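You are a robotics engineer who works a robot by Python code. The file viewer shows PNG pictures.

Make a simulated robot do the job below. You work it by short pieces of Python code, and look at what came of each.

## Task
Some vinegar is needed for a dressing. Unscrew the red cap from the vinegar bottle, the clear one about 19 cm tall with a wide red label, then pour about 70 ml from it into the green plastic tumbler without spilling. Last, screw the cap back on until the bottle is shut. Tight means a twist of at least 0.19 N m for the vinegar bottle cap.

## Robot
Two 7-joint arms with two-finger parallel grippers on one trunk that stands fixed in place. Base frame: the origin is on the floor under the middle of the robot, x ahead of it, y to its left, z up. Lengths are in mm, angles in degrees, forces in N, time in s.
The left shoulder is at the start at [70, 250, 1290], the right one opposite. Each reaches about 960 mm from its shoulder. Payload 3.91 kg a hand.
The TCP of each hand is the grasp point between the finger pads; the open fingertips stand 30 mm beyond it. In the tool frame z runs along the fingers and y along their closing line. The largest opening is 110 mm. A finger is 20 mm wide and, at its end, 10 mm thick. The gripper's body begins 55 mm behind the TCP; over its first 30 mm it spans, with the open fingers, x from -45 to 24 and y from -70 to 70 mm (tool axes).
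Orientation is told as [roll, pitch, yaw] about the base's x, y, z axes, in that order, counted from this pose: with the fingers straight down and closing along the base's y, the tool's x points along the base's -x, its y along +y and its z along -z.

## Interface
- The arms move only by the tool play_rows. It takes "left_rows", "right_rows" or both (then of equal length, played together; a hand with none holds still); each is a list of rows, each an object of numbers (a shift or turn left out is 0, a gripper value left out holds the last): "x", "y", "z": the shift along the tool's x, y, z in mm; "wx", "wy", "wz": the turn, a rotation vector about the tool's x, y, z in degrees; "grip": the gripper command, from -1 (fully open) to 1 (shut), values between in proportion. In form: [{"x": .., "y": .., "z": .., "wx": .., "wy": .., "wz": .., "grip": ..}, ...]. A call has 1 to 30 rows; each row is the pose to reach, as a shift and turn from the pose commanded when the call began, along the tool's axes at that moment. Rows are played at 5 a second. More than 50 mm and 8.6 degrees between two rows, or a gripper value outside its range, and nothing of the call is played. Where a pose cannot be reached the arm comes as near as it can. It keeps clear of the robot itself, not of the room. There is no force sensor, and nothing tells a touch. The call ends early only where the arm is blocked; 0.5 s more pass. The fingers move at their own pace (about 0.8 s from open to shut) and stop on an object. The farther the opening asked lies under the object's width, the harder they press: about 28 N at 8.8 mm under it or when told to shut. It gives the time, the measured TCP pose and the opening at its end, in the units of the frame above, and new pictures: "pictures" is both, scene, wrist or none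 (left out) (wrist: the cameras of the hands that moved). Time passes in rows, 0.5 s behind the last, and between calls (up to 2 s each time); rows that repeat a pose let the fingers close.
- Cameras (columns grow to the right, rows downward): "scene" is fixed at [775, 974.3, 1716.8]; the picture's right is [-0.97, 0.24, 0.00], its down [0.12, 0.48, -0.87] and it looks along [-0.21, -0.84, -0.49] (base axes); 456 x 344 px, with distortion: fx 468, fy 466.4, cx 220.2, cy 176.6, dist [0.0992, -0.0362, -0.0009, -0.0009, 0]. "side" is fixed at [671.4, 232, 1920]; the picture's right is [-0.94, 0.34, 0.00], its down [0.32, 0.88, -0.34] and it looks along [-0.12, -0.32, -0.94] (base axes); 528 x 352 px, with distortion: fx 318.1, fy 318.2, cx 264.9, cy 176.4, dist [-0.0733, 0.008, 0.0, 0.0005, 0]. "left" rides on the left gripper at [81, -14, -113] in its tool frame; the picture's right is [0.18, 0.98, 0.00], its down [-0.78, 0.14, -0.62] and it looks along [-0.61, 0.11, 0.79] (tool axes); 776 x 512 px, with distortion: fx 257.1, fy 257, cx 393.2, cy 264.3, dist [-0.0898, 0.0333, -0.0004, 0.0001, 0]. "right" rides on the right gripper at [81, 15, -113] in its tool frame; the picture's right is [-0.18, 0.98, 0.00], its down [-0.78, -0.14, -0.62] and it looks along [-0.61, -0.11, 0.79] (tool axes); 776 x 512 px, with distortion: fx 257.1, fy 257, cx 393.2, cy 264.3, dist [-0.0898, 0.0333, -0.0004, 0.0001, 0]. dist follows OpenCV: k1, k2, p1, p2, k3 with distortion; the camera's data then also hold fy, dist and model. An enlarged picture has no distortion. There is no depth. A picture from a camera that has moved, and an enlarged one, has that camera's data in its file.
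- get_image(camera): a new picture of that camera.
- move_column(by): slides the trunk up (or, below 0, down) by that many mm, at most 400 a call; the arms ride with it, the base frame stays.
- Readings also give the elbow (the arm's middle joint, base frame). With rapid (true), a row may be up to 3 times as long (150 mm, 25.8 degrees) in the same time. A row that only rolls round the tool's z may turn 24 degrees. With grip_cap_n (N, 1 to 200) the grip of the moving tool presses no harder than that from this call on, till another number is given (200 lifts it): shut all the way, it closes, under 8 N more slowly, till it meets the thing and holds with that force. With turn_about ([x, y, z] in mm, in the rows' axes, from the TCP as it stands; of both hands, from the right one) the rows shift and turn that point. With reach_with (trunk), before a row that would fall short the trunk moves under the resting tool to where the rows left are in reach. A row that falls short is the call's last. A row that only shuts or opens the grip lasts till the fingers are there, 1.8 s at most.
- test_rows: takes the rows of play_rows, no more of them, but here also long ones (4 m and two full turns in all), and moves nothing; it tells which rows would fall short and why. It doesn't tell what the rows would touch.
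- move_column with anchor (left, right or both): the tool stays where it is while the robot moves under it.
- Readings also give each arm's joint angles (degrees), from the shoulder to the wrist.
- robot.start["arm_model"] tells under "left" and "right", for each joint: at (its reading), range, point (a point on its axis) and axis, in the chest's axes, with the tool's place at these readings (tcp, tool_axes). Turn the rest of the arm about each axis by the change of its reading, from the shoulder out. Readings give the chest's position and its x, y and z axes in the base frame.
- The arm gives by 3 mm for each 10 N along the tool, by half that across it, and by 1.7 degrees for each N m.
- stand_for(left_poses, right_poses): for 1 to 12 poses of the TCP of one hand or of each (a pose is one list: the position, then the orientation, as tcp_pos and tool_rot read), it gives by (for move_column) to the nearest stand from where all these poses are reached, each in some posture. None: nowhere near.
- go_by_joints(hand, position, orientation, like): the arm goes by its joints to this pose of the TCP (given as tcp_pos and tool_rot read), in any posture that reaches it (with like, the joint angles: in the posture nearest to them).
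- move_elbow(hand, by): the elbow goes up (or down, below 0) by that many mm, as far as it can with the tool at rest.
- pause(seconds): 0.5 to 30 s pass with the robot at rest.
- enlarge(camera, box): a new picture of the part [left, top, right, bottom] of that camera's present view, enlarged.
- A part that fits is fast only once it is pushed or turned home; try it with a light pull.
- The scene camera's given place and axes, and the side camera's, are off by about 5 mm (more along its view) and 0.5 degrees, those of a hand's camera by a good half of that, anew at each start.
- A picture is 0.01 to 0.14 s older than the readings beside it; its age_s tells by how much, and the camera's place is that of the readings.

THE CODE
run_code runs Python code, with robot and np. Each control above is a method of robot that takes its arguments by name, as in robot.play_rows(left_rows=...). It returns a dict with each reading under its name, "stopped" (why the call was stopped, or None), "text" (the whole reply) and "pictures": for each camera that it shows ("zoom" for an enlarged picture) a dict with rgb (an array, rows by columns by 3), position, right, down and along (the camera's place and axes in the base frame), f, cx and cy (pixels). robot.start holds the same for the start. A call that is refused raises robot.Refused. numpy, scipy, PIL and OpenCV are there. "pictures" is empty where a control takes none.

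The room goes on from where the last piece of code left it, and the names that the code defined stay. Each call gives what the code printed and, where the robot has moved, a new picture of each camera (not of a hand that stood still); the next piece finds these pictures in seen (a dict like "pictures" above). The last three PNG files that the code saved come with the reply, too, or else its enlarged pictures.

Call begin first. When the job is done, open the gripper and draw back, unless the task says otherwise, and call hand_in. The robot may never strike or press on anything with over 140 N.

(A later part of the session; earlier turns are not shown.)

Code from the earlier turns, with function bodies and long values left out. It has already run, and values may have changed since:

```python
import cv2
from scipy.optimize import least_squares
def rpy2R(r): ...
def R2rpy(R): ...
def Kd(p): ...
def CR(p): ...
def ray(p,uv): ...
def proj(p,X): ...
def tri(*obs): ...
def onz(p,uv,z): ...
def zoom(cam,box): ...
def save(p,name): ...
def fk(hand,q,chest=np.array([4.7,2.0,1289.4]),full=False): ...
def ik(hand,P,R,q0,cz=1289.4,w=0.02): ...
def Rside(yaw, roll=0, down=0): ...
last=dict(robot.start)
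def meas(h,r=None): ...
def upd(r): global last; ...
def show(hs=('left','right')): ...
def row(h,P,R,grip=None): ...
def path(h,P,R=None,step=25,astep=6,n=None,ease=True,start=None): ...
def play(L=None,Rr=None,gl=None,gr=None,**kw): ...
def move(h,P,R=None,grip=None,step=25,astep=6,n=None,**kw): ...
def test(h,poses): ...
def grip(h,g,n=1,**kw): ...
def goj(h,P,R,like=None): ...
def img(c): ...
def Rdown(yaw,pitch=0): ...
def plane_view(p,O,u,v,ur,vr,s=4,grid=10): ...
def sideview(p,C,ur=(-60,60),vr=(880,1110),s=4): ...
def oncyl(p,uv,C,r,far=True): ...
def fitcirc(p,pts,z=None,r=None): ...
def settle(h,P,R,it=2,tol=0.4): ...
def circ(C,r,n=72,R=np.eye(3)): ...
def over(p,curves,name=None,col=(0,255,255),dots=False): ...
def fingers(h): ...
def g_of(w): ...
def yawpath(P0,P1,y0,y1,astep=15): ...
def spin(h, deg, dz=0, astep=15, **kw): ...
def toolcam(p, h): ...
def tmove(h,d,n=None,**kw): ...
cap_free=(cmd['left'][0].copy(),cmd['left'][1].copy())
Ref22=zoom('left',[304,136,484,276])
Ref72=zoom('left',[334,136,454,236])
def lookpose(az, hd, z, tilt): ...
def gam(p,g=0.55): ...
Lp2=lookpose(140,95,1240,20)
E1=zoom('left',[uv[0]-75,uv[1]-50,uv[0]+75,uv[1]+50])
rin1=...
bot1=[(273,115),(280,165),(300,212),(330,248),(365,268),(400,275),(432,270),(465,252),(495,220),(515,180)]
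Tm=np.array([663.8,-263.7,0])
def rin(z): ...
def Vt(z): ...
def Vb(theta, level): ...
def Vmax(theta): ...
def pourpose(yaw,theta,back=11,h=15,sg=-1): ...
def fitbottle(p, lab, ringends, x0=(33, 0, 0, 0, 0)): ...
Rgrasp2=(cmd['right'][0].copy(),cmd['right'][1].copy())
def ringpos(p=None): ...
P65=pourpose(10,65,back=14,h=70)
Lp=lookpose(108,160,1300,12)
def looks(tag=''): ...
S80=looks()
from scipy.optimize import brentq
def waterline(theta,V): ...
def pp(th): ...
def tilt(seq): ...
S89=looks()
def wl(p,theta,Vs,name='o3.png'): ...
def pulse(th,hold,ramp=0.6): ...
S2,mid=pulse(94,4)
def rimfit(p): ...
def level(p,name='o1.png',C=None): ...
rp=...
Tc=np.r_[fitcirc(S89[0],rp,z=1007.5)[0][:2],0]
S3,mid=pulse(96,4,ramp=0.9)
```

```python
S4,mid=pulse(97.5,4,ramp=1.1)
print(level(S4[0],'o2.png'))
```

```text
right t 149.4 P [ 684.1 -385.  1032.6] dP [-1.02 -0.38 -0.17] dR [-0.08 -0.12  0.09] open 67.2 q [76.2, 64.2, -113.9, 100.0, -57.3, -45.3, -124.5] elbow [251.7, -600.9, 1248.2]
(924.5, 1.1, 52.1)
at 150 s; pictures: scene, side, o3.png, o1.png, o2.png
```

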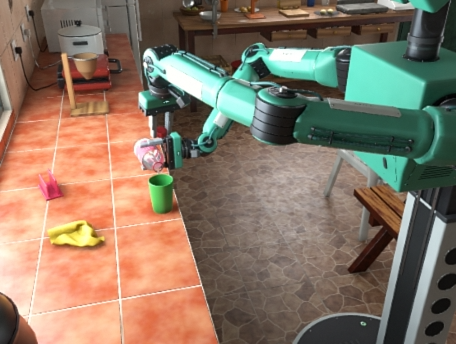

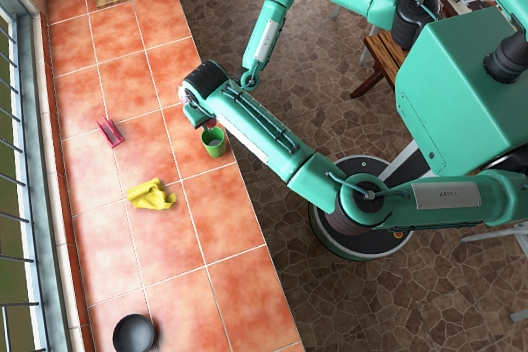

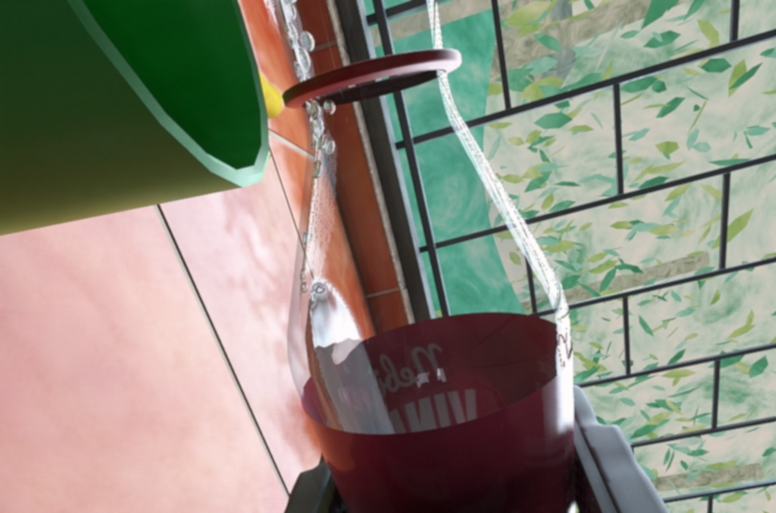

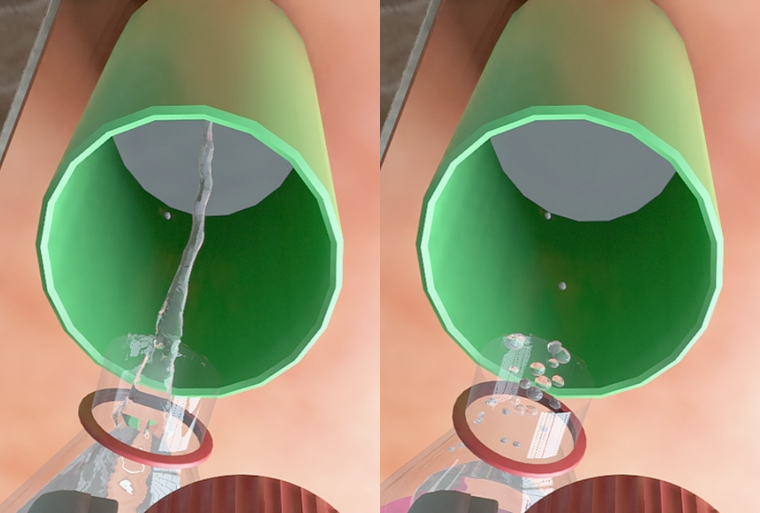

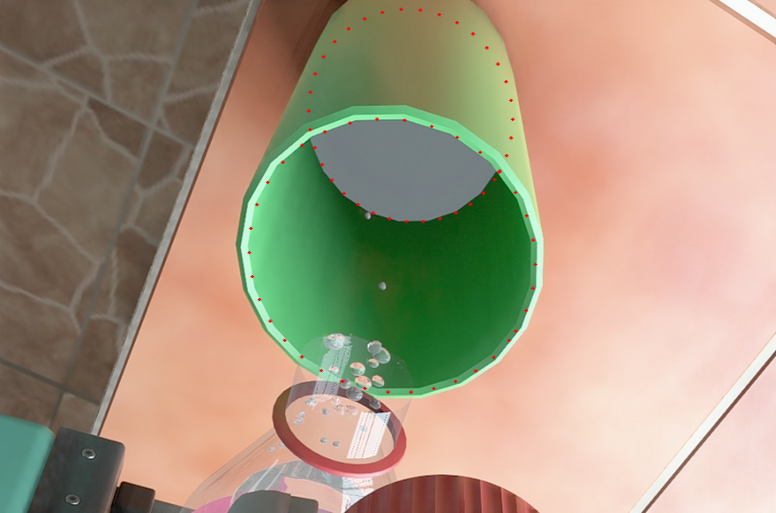

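```python
tilt(list(np.linspace(86.5,80,10))+[80]*8);upd(robot.pause(seconds=1.5));show(['right'])
S80b=looks();print(level(S80b[0],'o2.png'))
def wlim(p,theta,Vs):
    im=toolcam(p,'right')
    for V,col in zip(Vs,((0,255,255),(255,255,0),(0,255,0))):
        w=waterline(theta,V)
        if len(w): im=dict(im,rgb=over(im,[w[::14]],col=col,dots=True))
    return cv2.resize(im['rgb'][240:460,270:460],None,fx=3.5,fy=3.5,interpolation=cv2.INTER_CUBIC)
save(np.hstack([wlim(S80[2],80,(108,118,128)),wlim(S80b[2],80,(56,66,76))]),'o3.png')
```

```text
right t 155.0 P [ 686.2 -385.9 1026.4] dP [ 1.05 -1.1   0.08] dR [0.1  0.02 0.1 ] open 67.2 q [74.4, 63.9, -112.3, 99.0, -58.1, -45.1, -116.9] elbow [251.6, -599.9, 1241.9]
(924.6, 1.1, 52.5)
at 155 s; pictures: scene, right, side, o1.png, o2.png, o3.png
```

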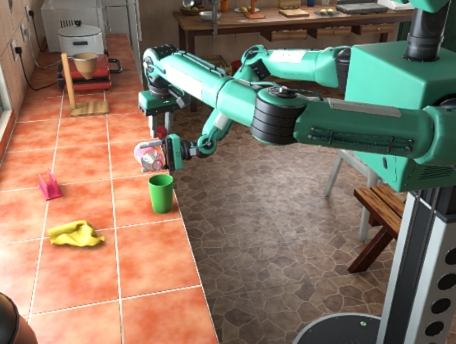

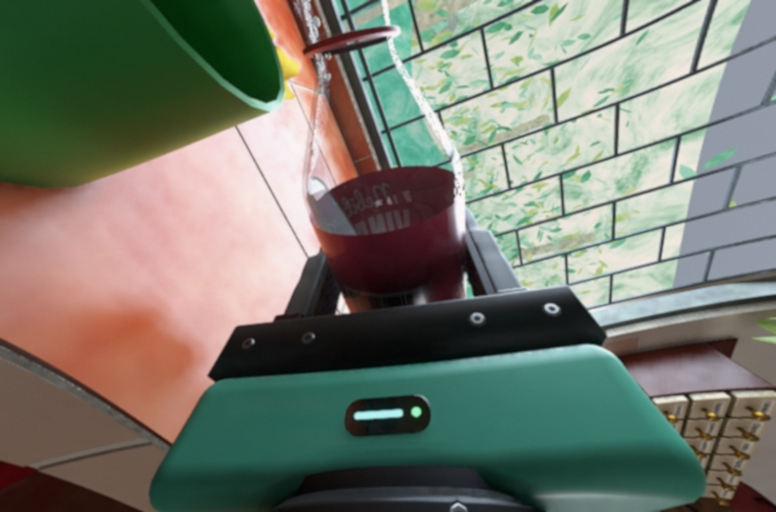

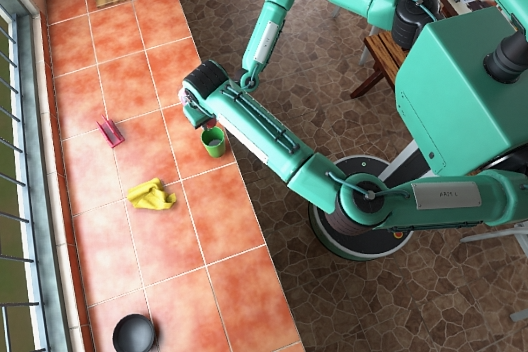

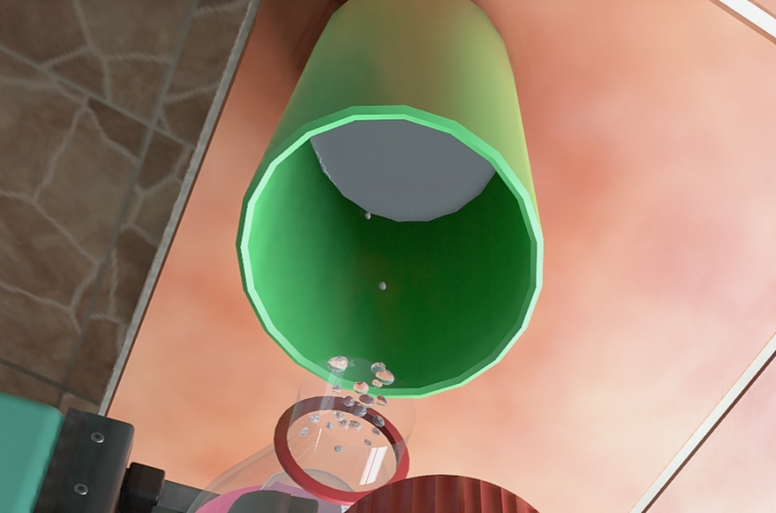

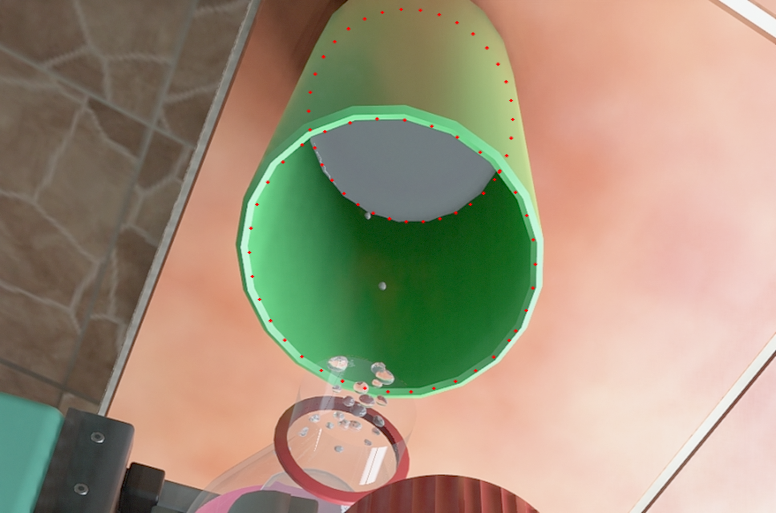

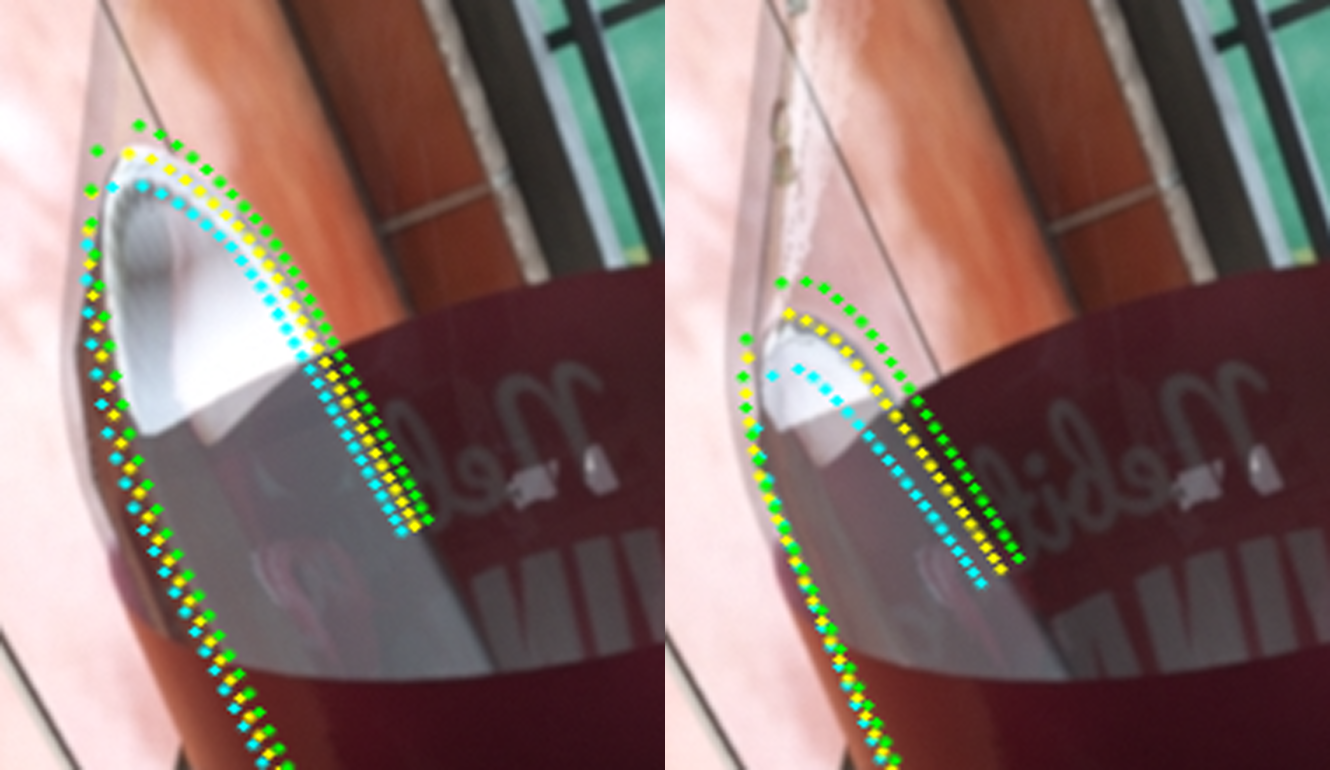

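```python
tilt(list(np.linspace(80.7,87,9))+[87]*3)
S5,mid=pulse(98.6,4,ramp=1.25)
print(level(S5[0],'o2.png'))
```

```text
right t 163.2 P [ 686.7 -384.1 1033.8] dP [1.58 0.52 1.03] dR [-0.08 -0.12  0.09] open 66.9 q [76.0, 64.1, -113.5, 99.8, -57.2, -45.1, -124.6] elbow [254.3, -600.5, 1245.5]
(930.1, 0.6, 67.7)
at 164 s; pictures: scene, right, side, o3.png, o1.png, o2.png
```

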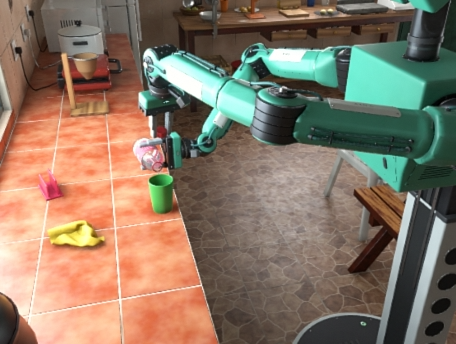

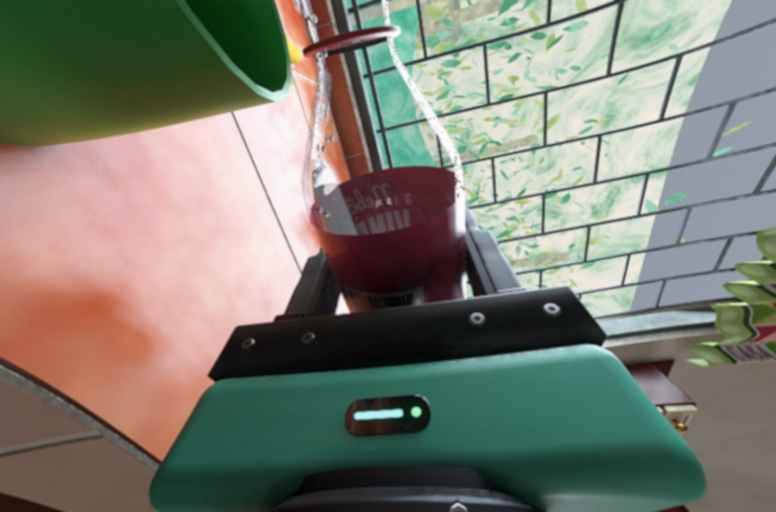

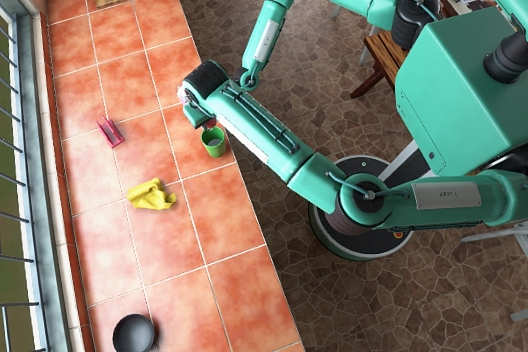

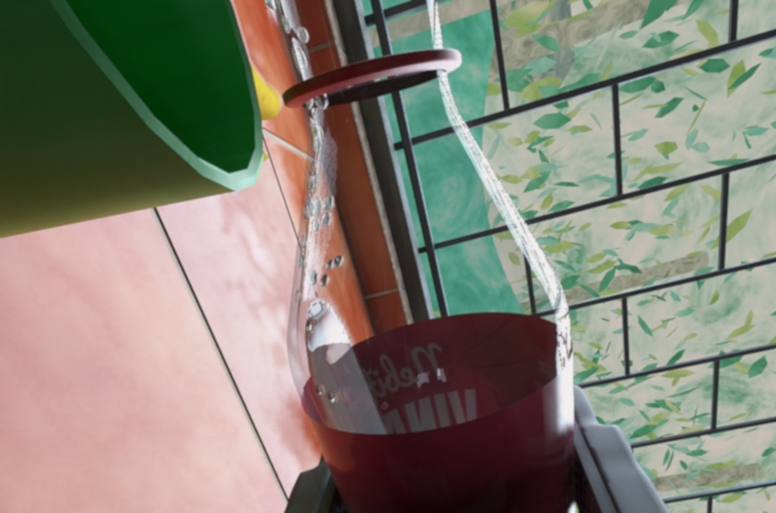

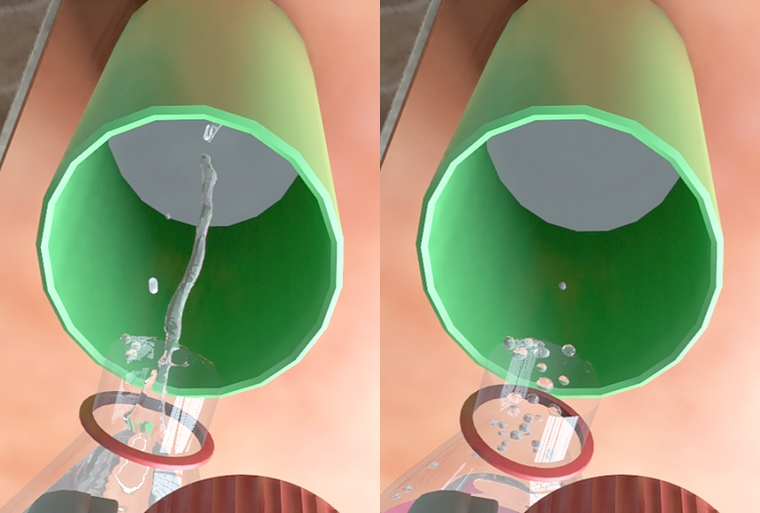

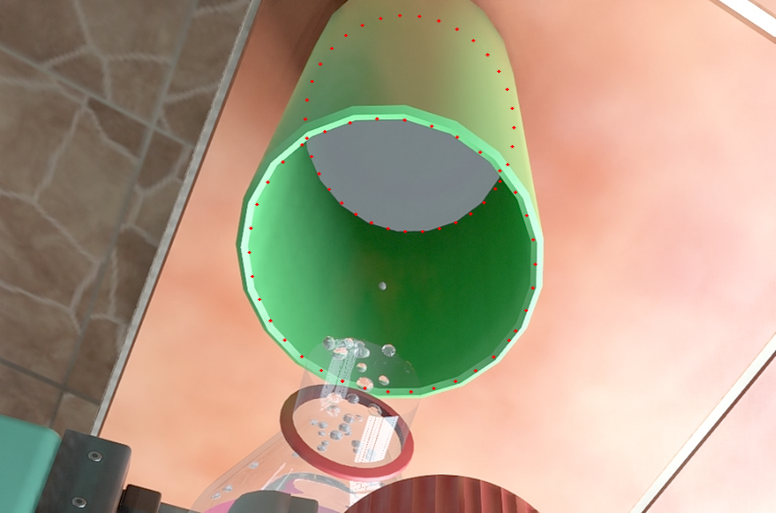

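```python
tilt(list(np.linspace(86.5,80,10))+[80]*8);upd(robot.pause(seconds=1.5))
S80c=looks();print(level(S80c[0],'o2.png'))
save(wlim(S80c[2],80,(42,50,58)),'o3.png')
move('right',*P65,step=6,astep=1.5)
move('right',[690,-450,1070],Rside(10),step=10,astep=3.5);show(['right']);print(ringpos())
move('left',*Lp2);upd(robot.pause(seconds=1));show(['left'])
f=img('left');uv=proj(f,Tm+[0,0,985])[0]
E2=zoom('left',[uv[0]-85,max(uv[1]-57,0),uv[0]+85,uv[1]+57]);save(gam(E2),'o1.png')
```

```text
(930.2, 0.7, 67.9)
right t 178.0 P [ 691.3 -449.6 1069.6] dP [ 1.3  0.4 -0.4] dR [-0.02  0.1  -0.1 ] open 66.9 q [68.6, 71.9, -97.8, 97.8, -63.9, -32.5, -33.1] elbow [199.5, -623.0, 1246.7]
[ 242   45  132   38 1648]
left t 181.1 P [ 688.1 -269.  1162.3] dP [-1.23 -4.25  0.78] dR [ 0.01 -0.14 -0.17] open 32.5 q [96.3, -20.3, -93.3, 40.9, 90.5, -71.9, 22.0] elbow [438.4, 91.9, 1335.5]
at 181 s; pictures: scene, right, left, side, o2.png, o3.png, o1.png
```

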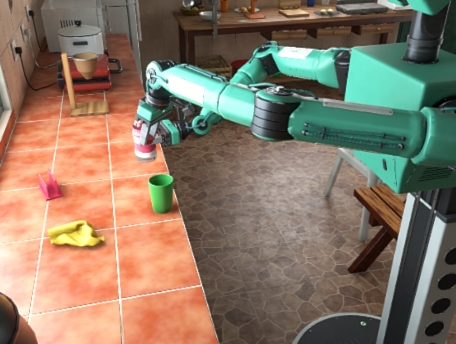

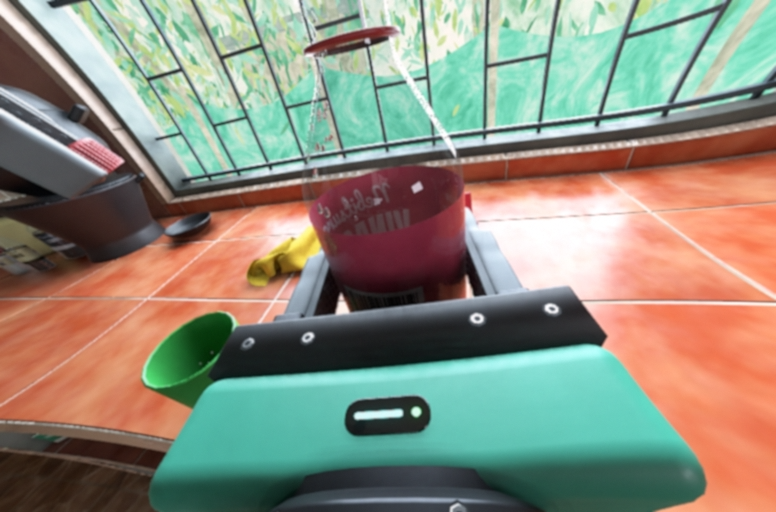

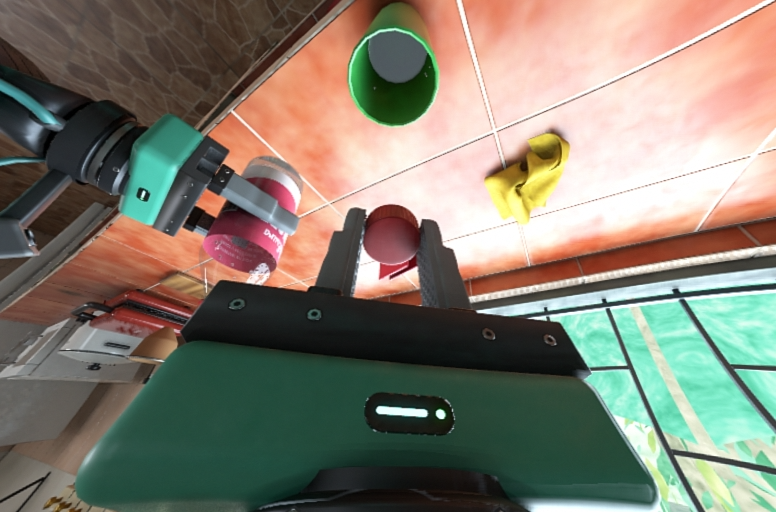

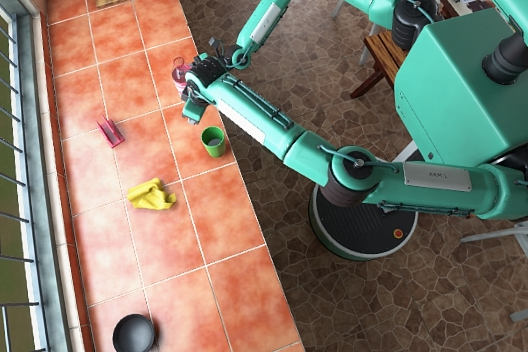

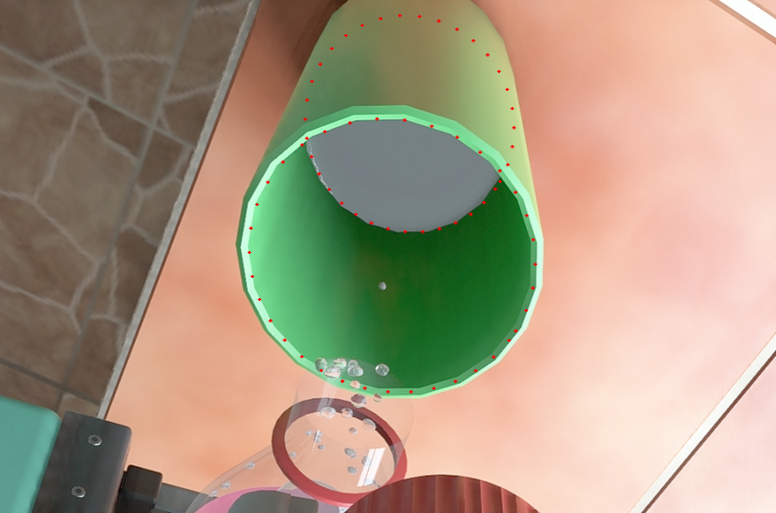

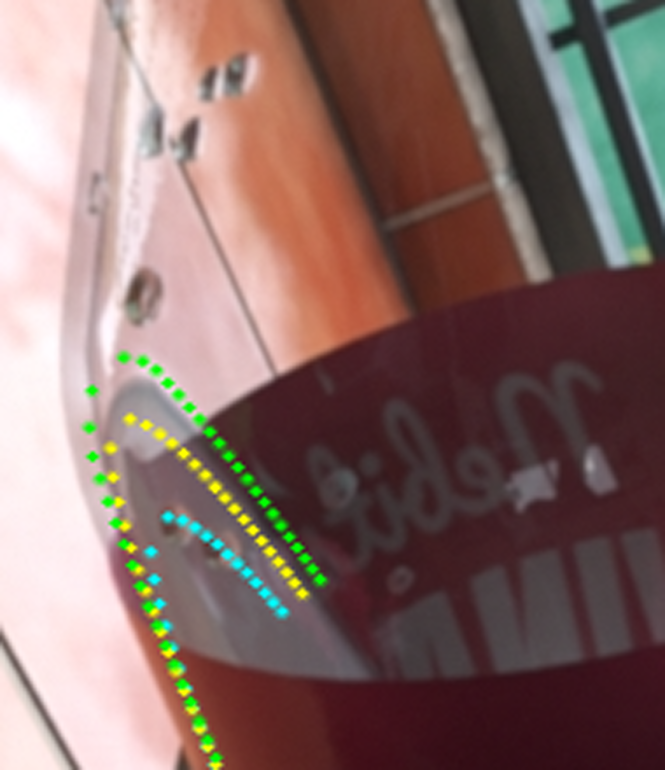

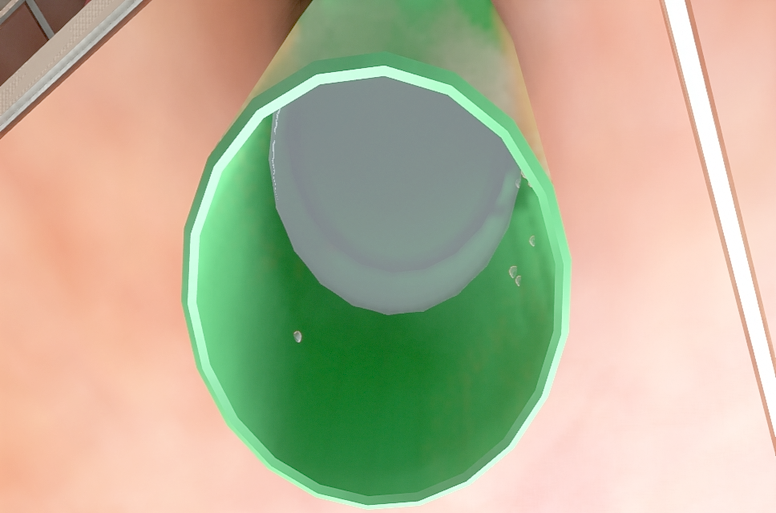

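```python
def fitzr(p,pts,C):
    f=lambda x:[np.linalg.norm(onz(p,q,x[0])[:2]-C[:2])-x[1] for q in pts]
    s=least_squares(f,[920,29]);return s.x,np.abs(s.fun).max()
def edgepts(p,m,ins):
    cs,_=cv2.findContours(m.astype(np.uint8),cv2.RETR_EXTERNAL,cv2.CHAIN_APPROX_NONE);c=max(cs,key=len)[:,0,:]
    return np.array([q for q in c if ins[q[1],q[0]]])
rin2=[(384,76),(318,85),(259,118),(217,171),(198,238),(196,304),(209,368),(234,424),(273,467),(320,491),(370,497),(420,491),(467,469),(512,434),(542,384),(556,329),(556,267),(540,202),(503,140),(449,96)]
for zr in (1005.5,1007.5,1009.5):
    c2=fitcirc(E2,rin2,z=zr)[0];c1=fitcirc(E1,rin1,z=zr)[0]
    liq=[(269,157),(276,206),(293,251),(319,285),(352,307),(388,314),(425,311),(461,292),(492,261),(513,218)]
    a=fitzr(E2,liq,c2)[0];b=fitzr(E1,bot1,c1)[0]
    h=a[0]-b[0];V=np.pi*h*(a[1]**2+a[1]*b[1]+b[1]**2)/3*0.984/1000
    print(zr,c2,c1,'liq',a,'floor',b,'V',V)
# side camera look
save(gam(zoom('side',[190,118,240,164]),.7),'o1.png')
```

```text
1005.5 [ 664.1  -266.58   35.51] [ 664.67 -264.48   35.25] liq [929.02  29.78] floor [900.95  27.84] V 72.0550196013637
1007.5 [ 663.47 -266.06   35.21] [ 664.04 -263.97   34.95] liq [931.67  29.53] floor [903.84  27.6 ] V 70.21566845173784
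1009.5 [ 662.85 -265.55   34.9 ] [ 663.41 -263.47   34.64] liq [934.32  29.28] floor [906.74  27.36] V 68.40788770631048
at 181 s; pictures: o1.png
```

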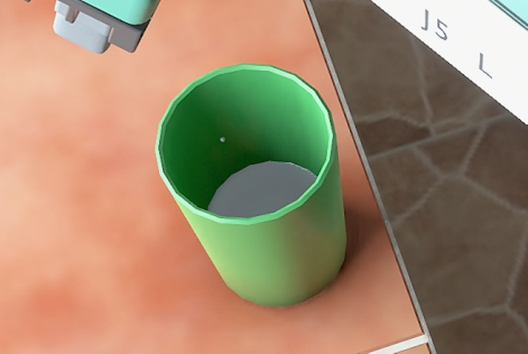

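```python
move('left',*Lp)
move('right',*P65,step=10,astep=3.5)
move('right',*pp(80),step=5,astep=1.2)
tilt(list(np.linspace(80.7,87,9))+[87]*5);show()
def lev2(p,name='o2.png'):
    # re-register the rim, as the camera has moved
    a=cv2.cvtColor(S5[0]['rgb'],cv2.COLOR_RGB2GRAY).astype(np.float32);b=cv2.cvtColor(p['rgb'],cv2.COLOR_RGB2GRAY).astype(np.float32)
    tpl=a[90:135,300:480];res=cv2.matchTemplate(b[60:165,270:510],tpl,cv2.TM_CCOEFF_NORMED);_,sc,_,loc=cv2.minMaxLoc(res)
    sh=np.array(loc)-30;C=np.r_[fitcirc(p,np.array(rp)+sh,z=1007.5)[0][:2],0]
    return sh,round(sc,2),level(p,name,C)
S6=looks();print(lev2(S6[0]))
```

```text
left t 195.0 P [ 661.1 -207.2 1206.8] dP [ 1.4  -2.39  0.49] dR [-0.09  0.28  0.14] open 32.5 q [98.0, -11.7, -87.1, 50.3, 97.2, -84.0, -9.4] elbow [455.3, 148.8, 1354.7]
right t 195.0 P [ 684.3 -384.7 1032.1] dP [-0.82 -0.08 -0.67] dR [-0.02  0.1  -0.09] open 66.9 q [75.6, 64.3, -112.8, 100.0, -56.8, -44.9, -125.1] elbow [254.7, -601.6, 1244.8]
(array([ 3, -5]), 0.98, (931.1, 0.6, 70.4))
at 195 s; pictures: scene, right, left, side, o1.png, o3.png, o2.png
```

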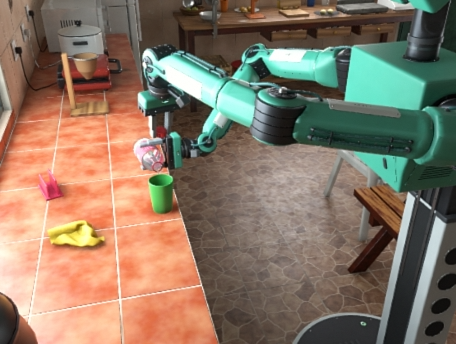

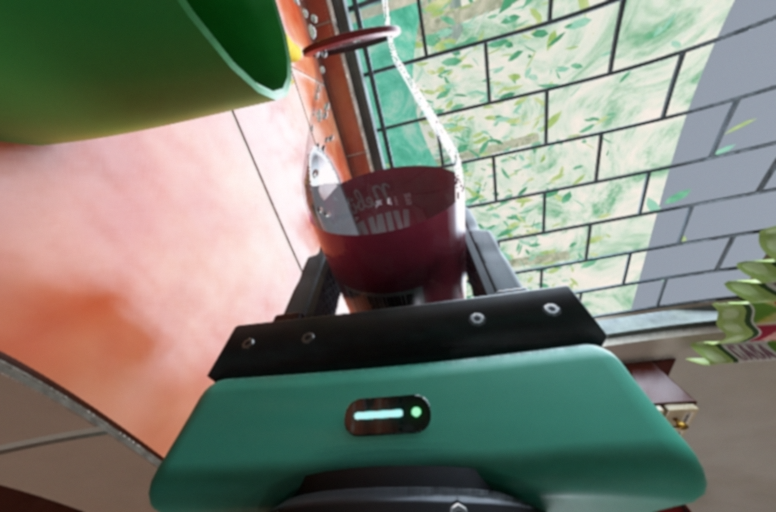

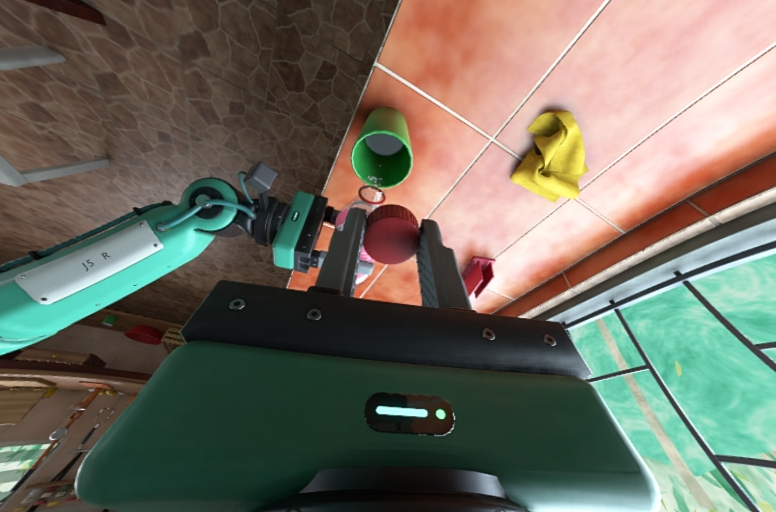

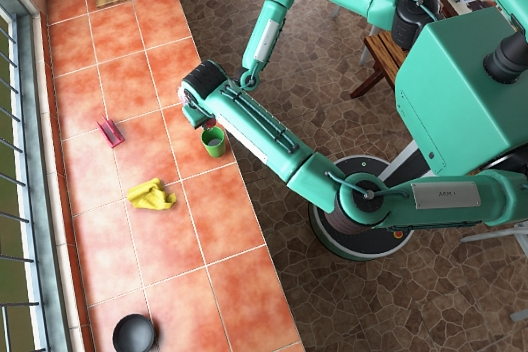

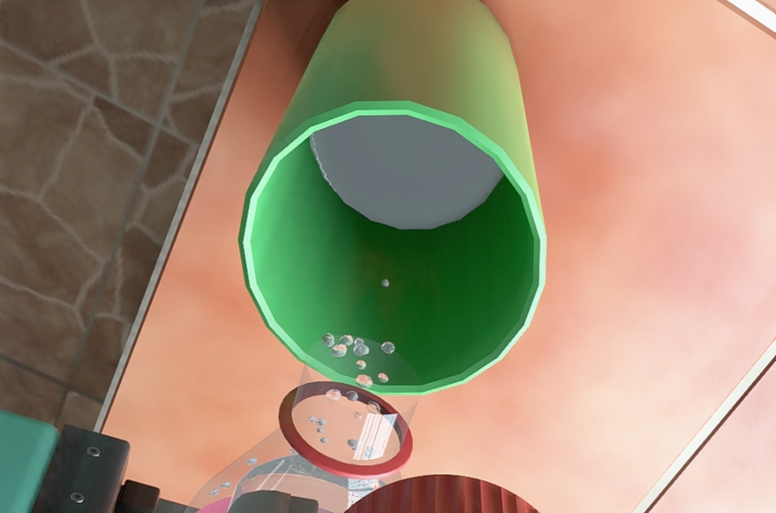

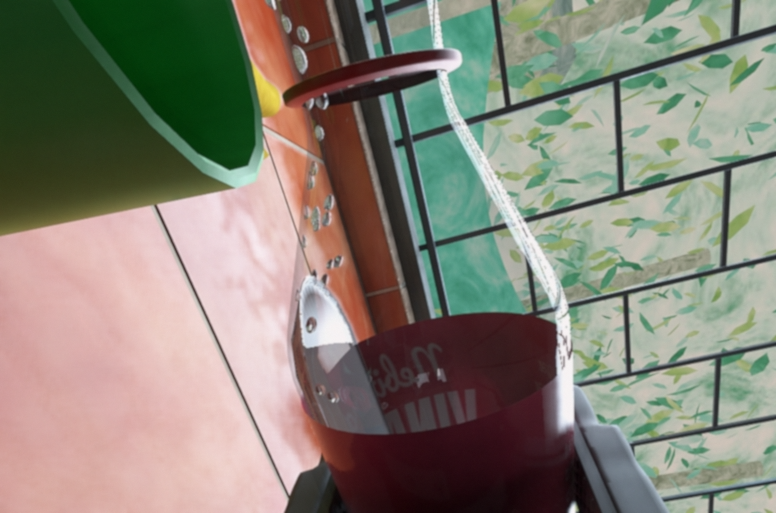

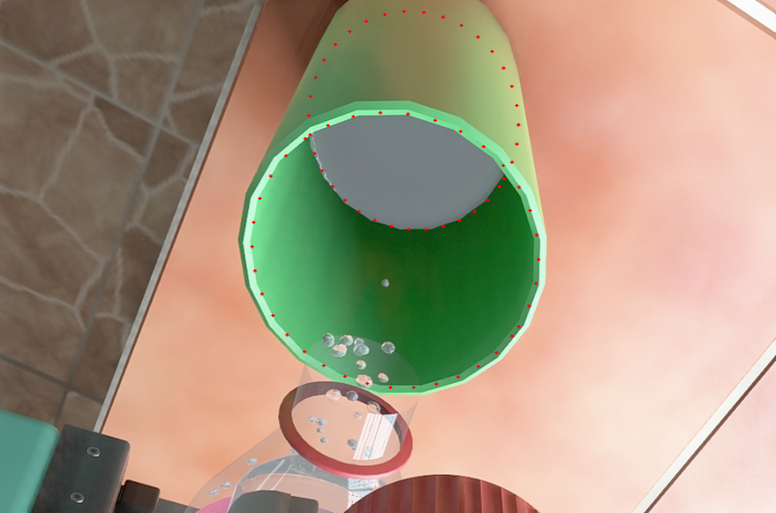

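```python
tilt([88.5,90,91.5,93,94.5,96,97.2,98.2,98.2,98.2,98.2,96.7,94.7,91,88,87,87,87,87,87,87]);upd(robot.pause(seconds=1.5));show(['right'])
S7=looks();print(lev2(S7[0]))
```

```text
right t 201.1 P [ 685.5 -385.5 1033. ] dP [ 0.38 -0.88  0.23] dR [-0.03  0.2   0.01] open 66.9 q [75.8, 64.4, -113.2, 100.0, -56.9, -44.9, -124.8] elbow [251.7, -602.2, 1248.8]
(array([ 3, -5]), 0.98, (931.6, 1.2, 71.9))
at 201 s; pictures: scene, side, o1.png, o3.png, o2.png
```

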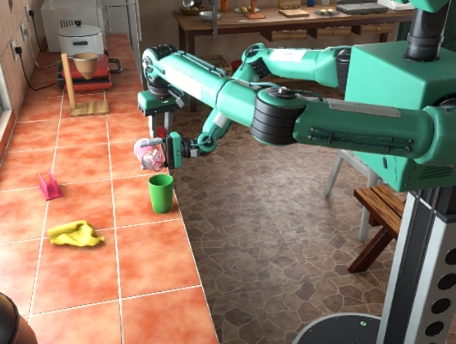

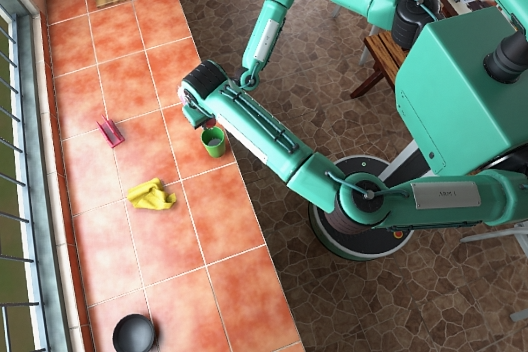

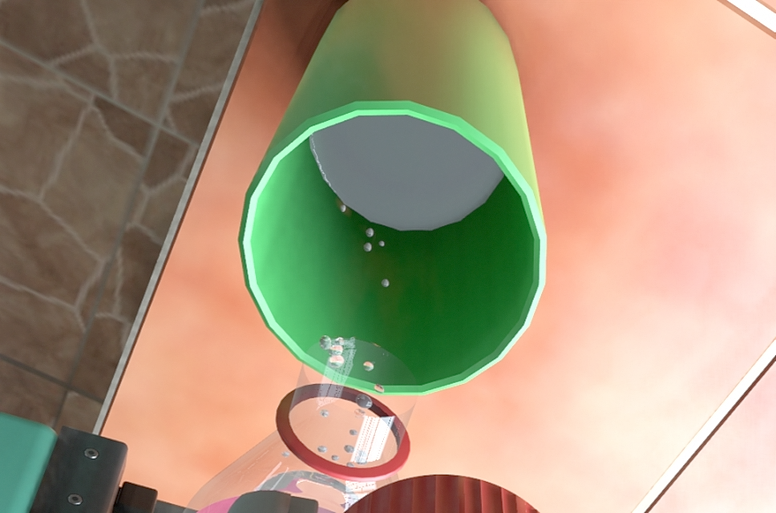

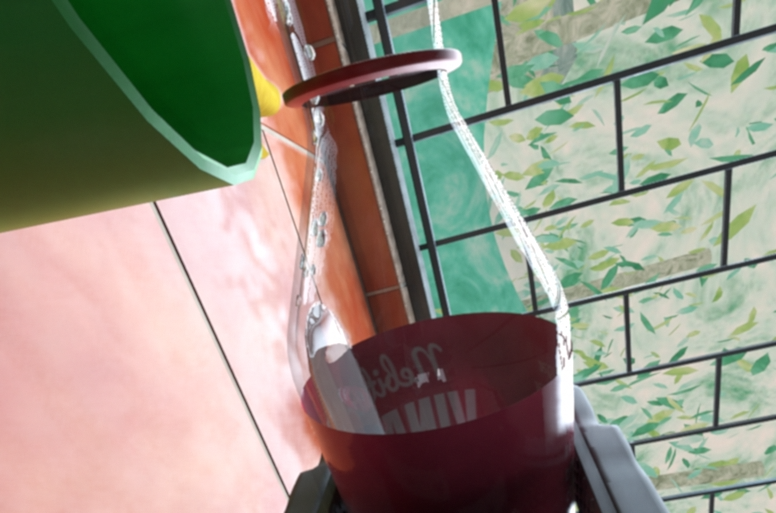

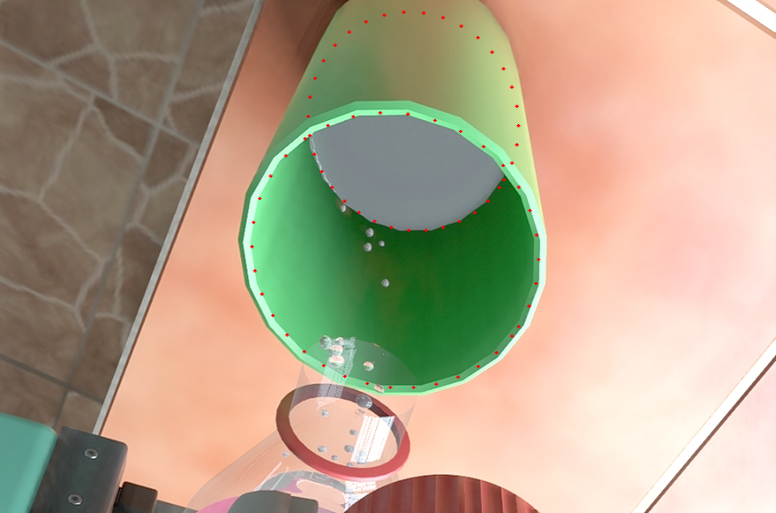

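```python
tilt(list(np.linspace(86.5,80,8))+[80]*3)
move('right',*P65,step=6,astep=1.5)
move('left',[630,60,1290],Rdown(-72));move('left',[600,330,1280],Rdown(-72))
move('right',[690,-440,1122],Rside(10),step=10,astep=3.5);print(ringpos())
p=path('right',Rgrasp2[0]+[0,0,140],Rgrasp2[1],step=22);play(Rr=p[:18]);play(Rr=p[18:]);print(ringpos());show(['right'])
move('right',Rgrasp2[0]+[0,0,15],step=12);print(ringpos());show(['right'])
save(zoom('right',[230,0,570,330]),'o1.png')
save(zoom('scene',[110,240,200,344]),'o2.png')
save(zoom('side',[175,105,255,185]),'o3.png')
```

```text
[ 243   45  129   37 1414]
[ 239   44  150   44 2146]
right t 228.4 P [ 747.9  197.2 1120.5] dP [ 2.1 -0.  -1.9] dR [-0.24  0.16 -0.1 ] open 66.9 q [77.3, 5.4, -98.0, 72.2, -36.1, -26.7, -61.0] elbow [459.5, -269.7, 1206.4]
[ 239   42  152   48 2381]
right t 232.1 P [ 744.6  196.1 1000.2] dP [-1.2 -1.1  2.8] dR [-0.24  0.16  0.1 ] open 66.9 q [62.9, 1.9, -93.5, 60.0, -65.5, -24.0, -44.2] elbow [425.5, -242.9, 1117.3]
at 232 s; pictures: scene, right, left, side, o1.png, o2.png, o3.png
```

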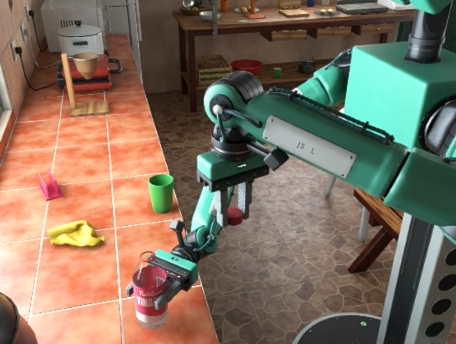

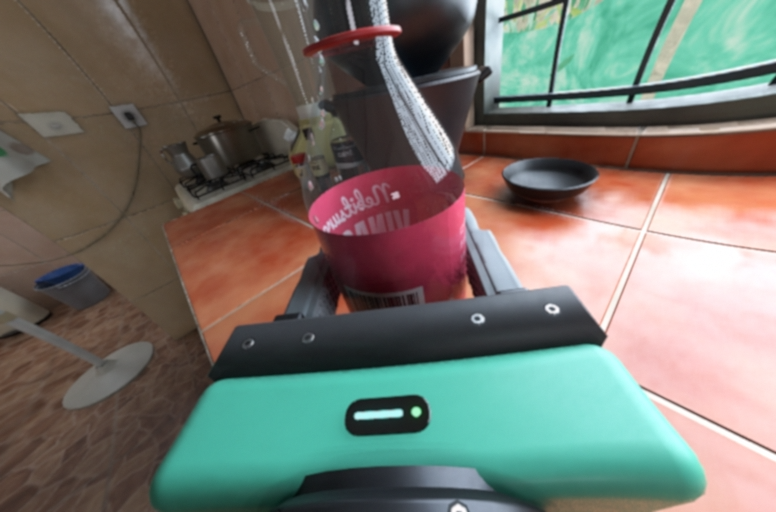

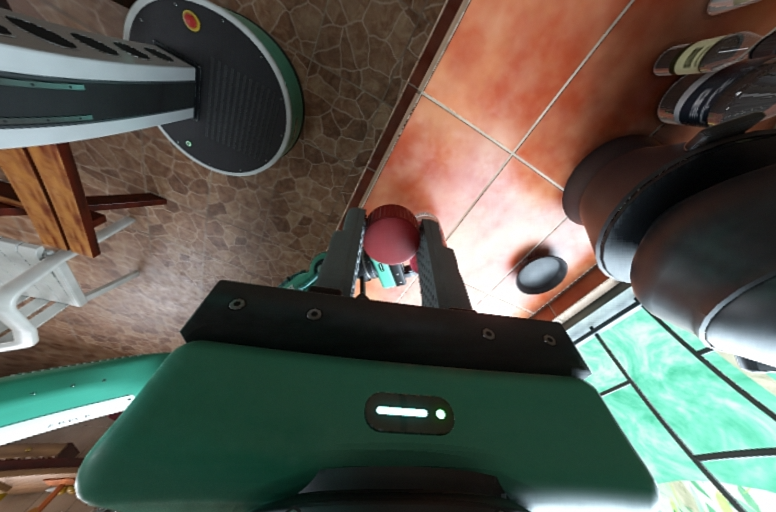

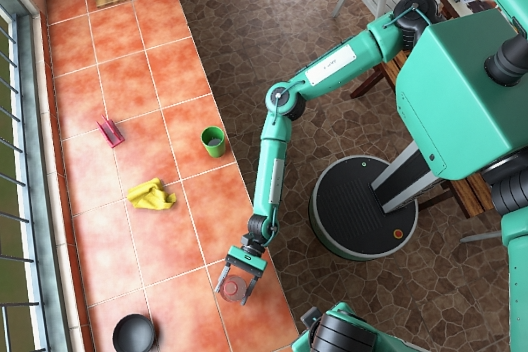

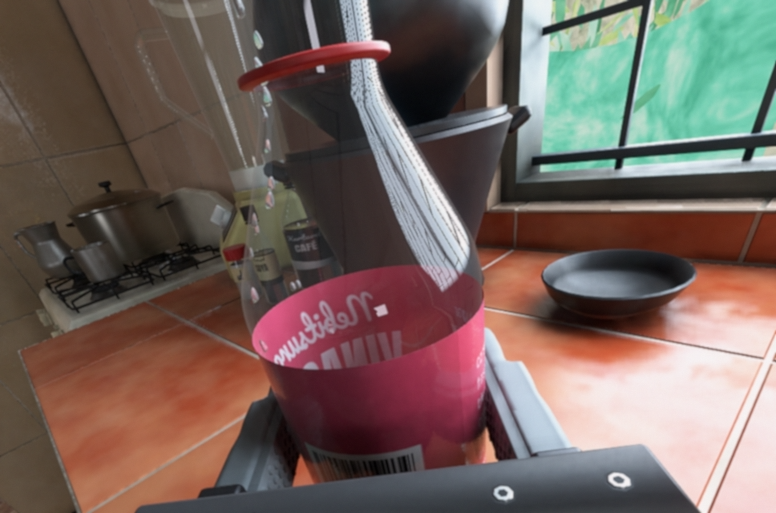

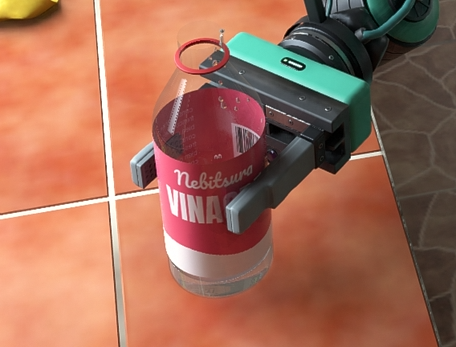

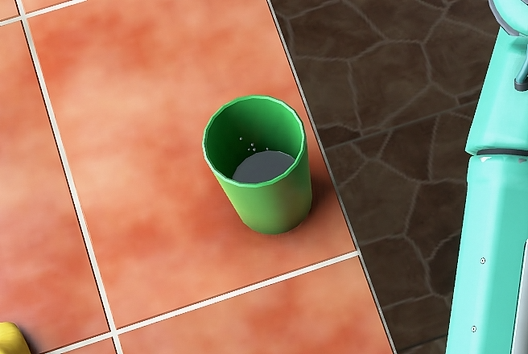

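```python
move('right',Rgrasp2[0]+[0,0,-0.8],step=3);show(['right']);print(ringpos())
move('left',cap_free[0]+[0,0,110],Rdown(-72));spin('left',192,astep=18)
move('left',cap_free[0]+[0,0,72],cap_free[1],step=12);upd(robot.pause(seconds=0.5));show()
C72=zoom('left',[334,136,454,236])
move('left',cap_free[0]+[0,0,26],cap_free[1],step=10);move('left',cap_free[0]+[0,0,22],cap_free[1],n=3);upd(robot.pause(seconds=0.5));show()
C22=zoom('left',[304,136,484,276])
save(np.hstack([Ref72['rgb'][:,200:600],C72['rgb'][:,200:600]]),'o1.png');save(np.hstack([Ref22['rgb'][:,200:600],C22['rgb'][:,200:600]]),'o2.png')
```

```text
right t 233.8 P [746.3 197.9 981.6] dP [0.5 0.7 0. ] dR [-0.15  0.13  0.1 ] open 66.9 q [61.6, 0.7, -93.7, 57.0, -71.0, -24.1, -39.2] elbow [420.5, -233.7, 1108.8]
[ 239   42  152   48 2418]
left t 241.7 P [ 748.6  198.3 1192.4] dP [-1.14 -0.26  1.5 ] dR [ 0.03 -0.   -0.2 ] open 32.5 q [100.6, 25.2, -96.7, 62.3, 99.3, -92.2, 156.6] elbow [432.8, 402.5, 1365.1]
right t 241.7 P [746.3 197.8 981.6] dP [0.5 0.6 0. ] dR [-0.12  0.14  0.1 ] open 66.9 q [61.9, 0.6, -94.4, 56.9, -70.5, -24.5, -39.0] elbow [421.8, -236.5, 1113.9]
left t 244.7 P [ 750.2  196.6 1141. ] dP [ 0.46 -1.96  0.1 ] dR [ 0.03 -0.   -0.2 ] open 32.5 q [97.5, 25.7, -98.7, 63.5, 98.3, -87.9, 157.1] elbow [438.1, 405.0, 1342.9]
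right t 244.7 P [746.2 197.8 981.6] dP [0.4 0.6 0. ] dR [-0.12  0.14  0.  ] open 66.9 q [62.0, 0.7, -94.4, 57.2, -70.0, -24.4, -39.5] elbow [421.9, -232.6, 1109.5]
at 245 s; pictures: scene, right, left, side, o1.png, o2.png
```

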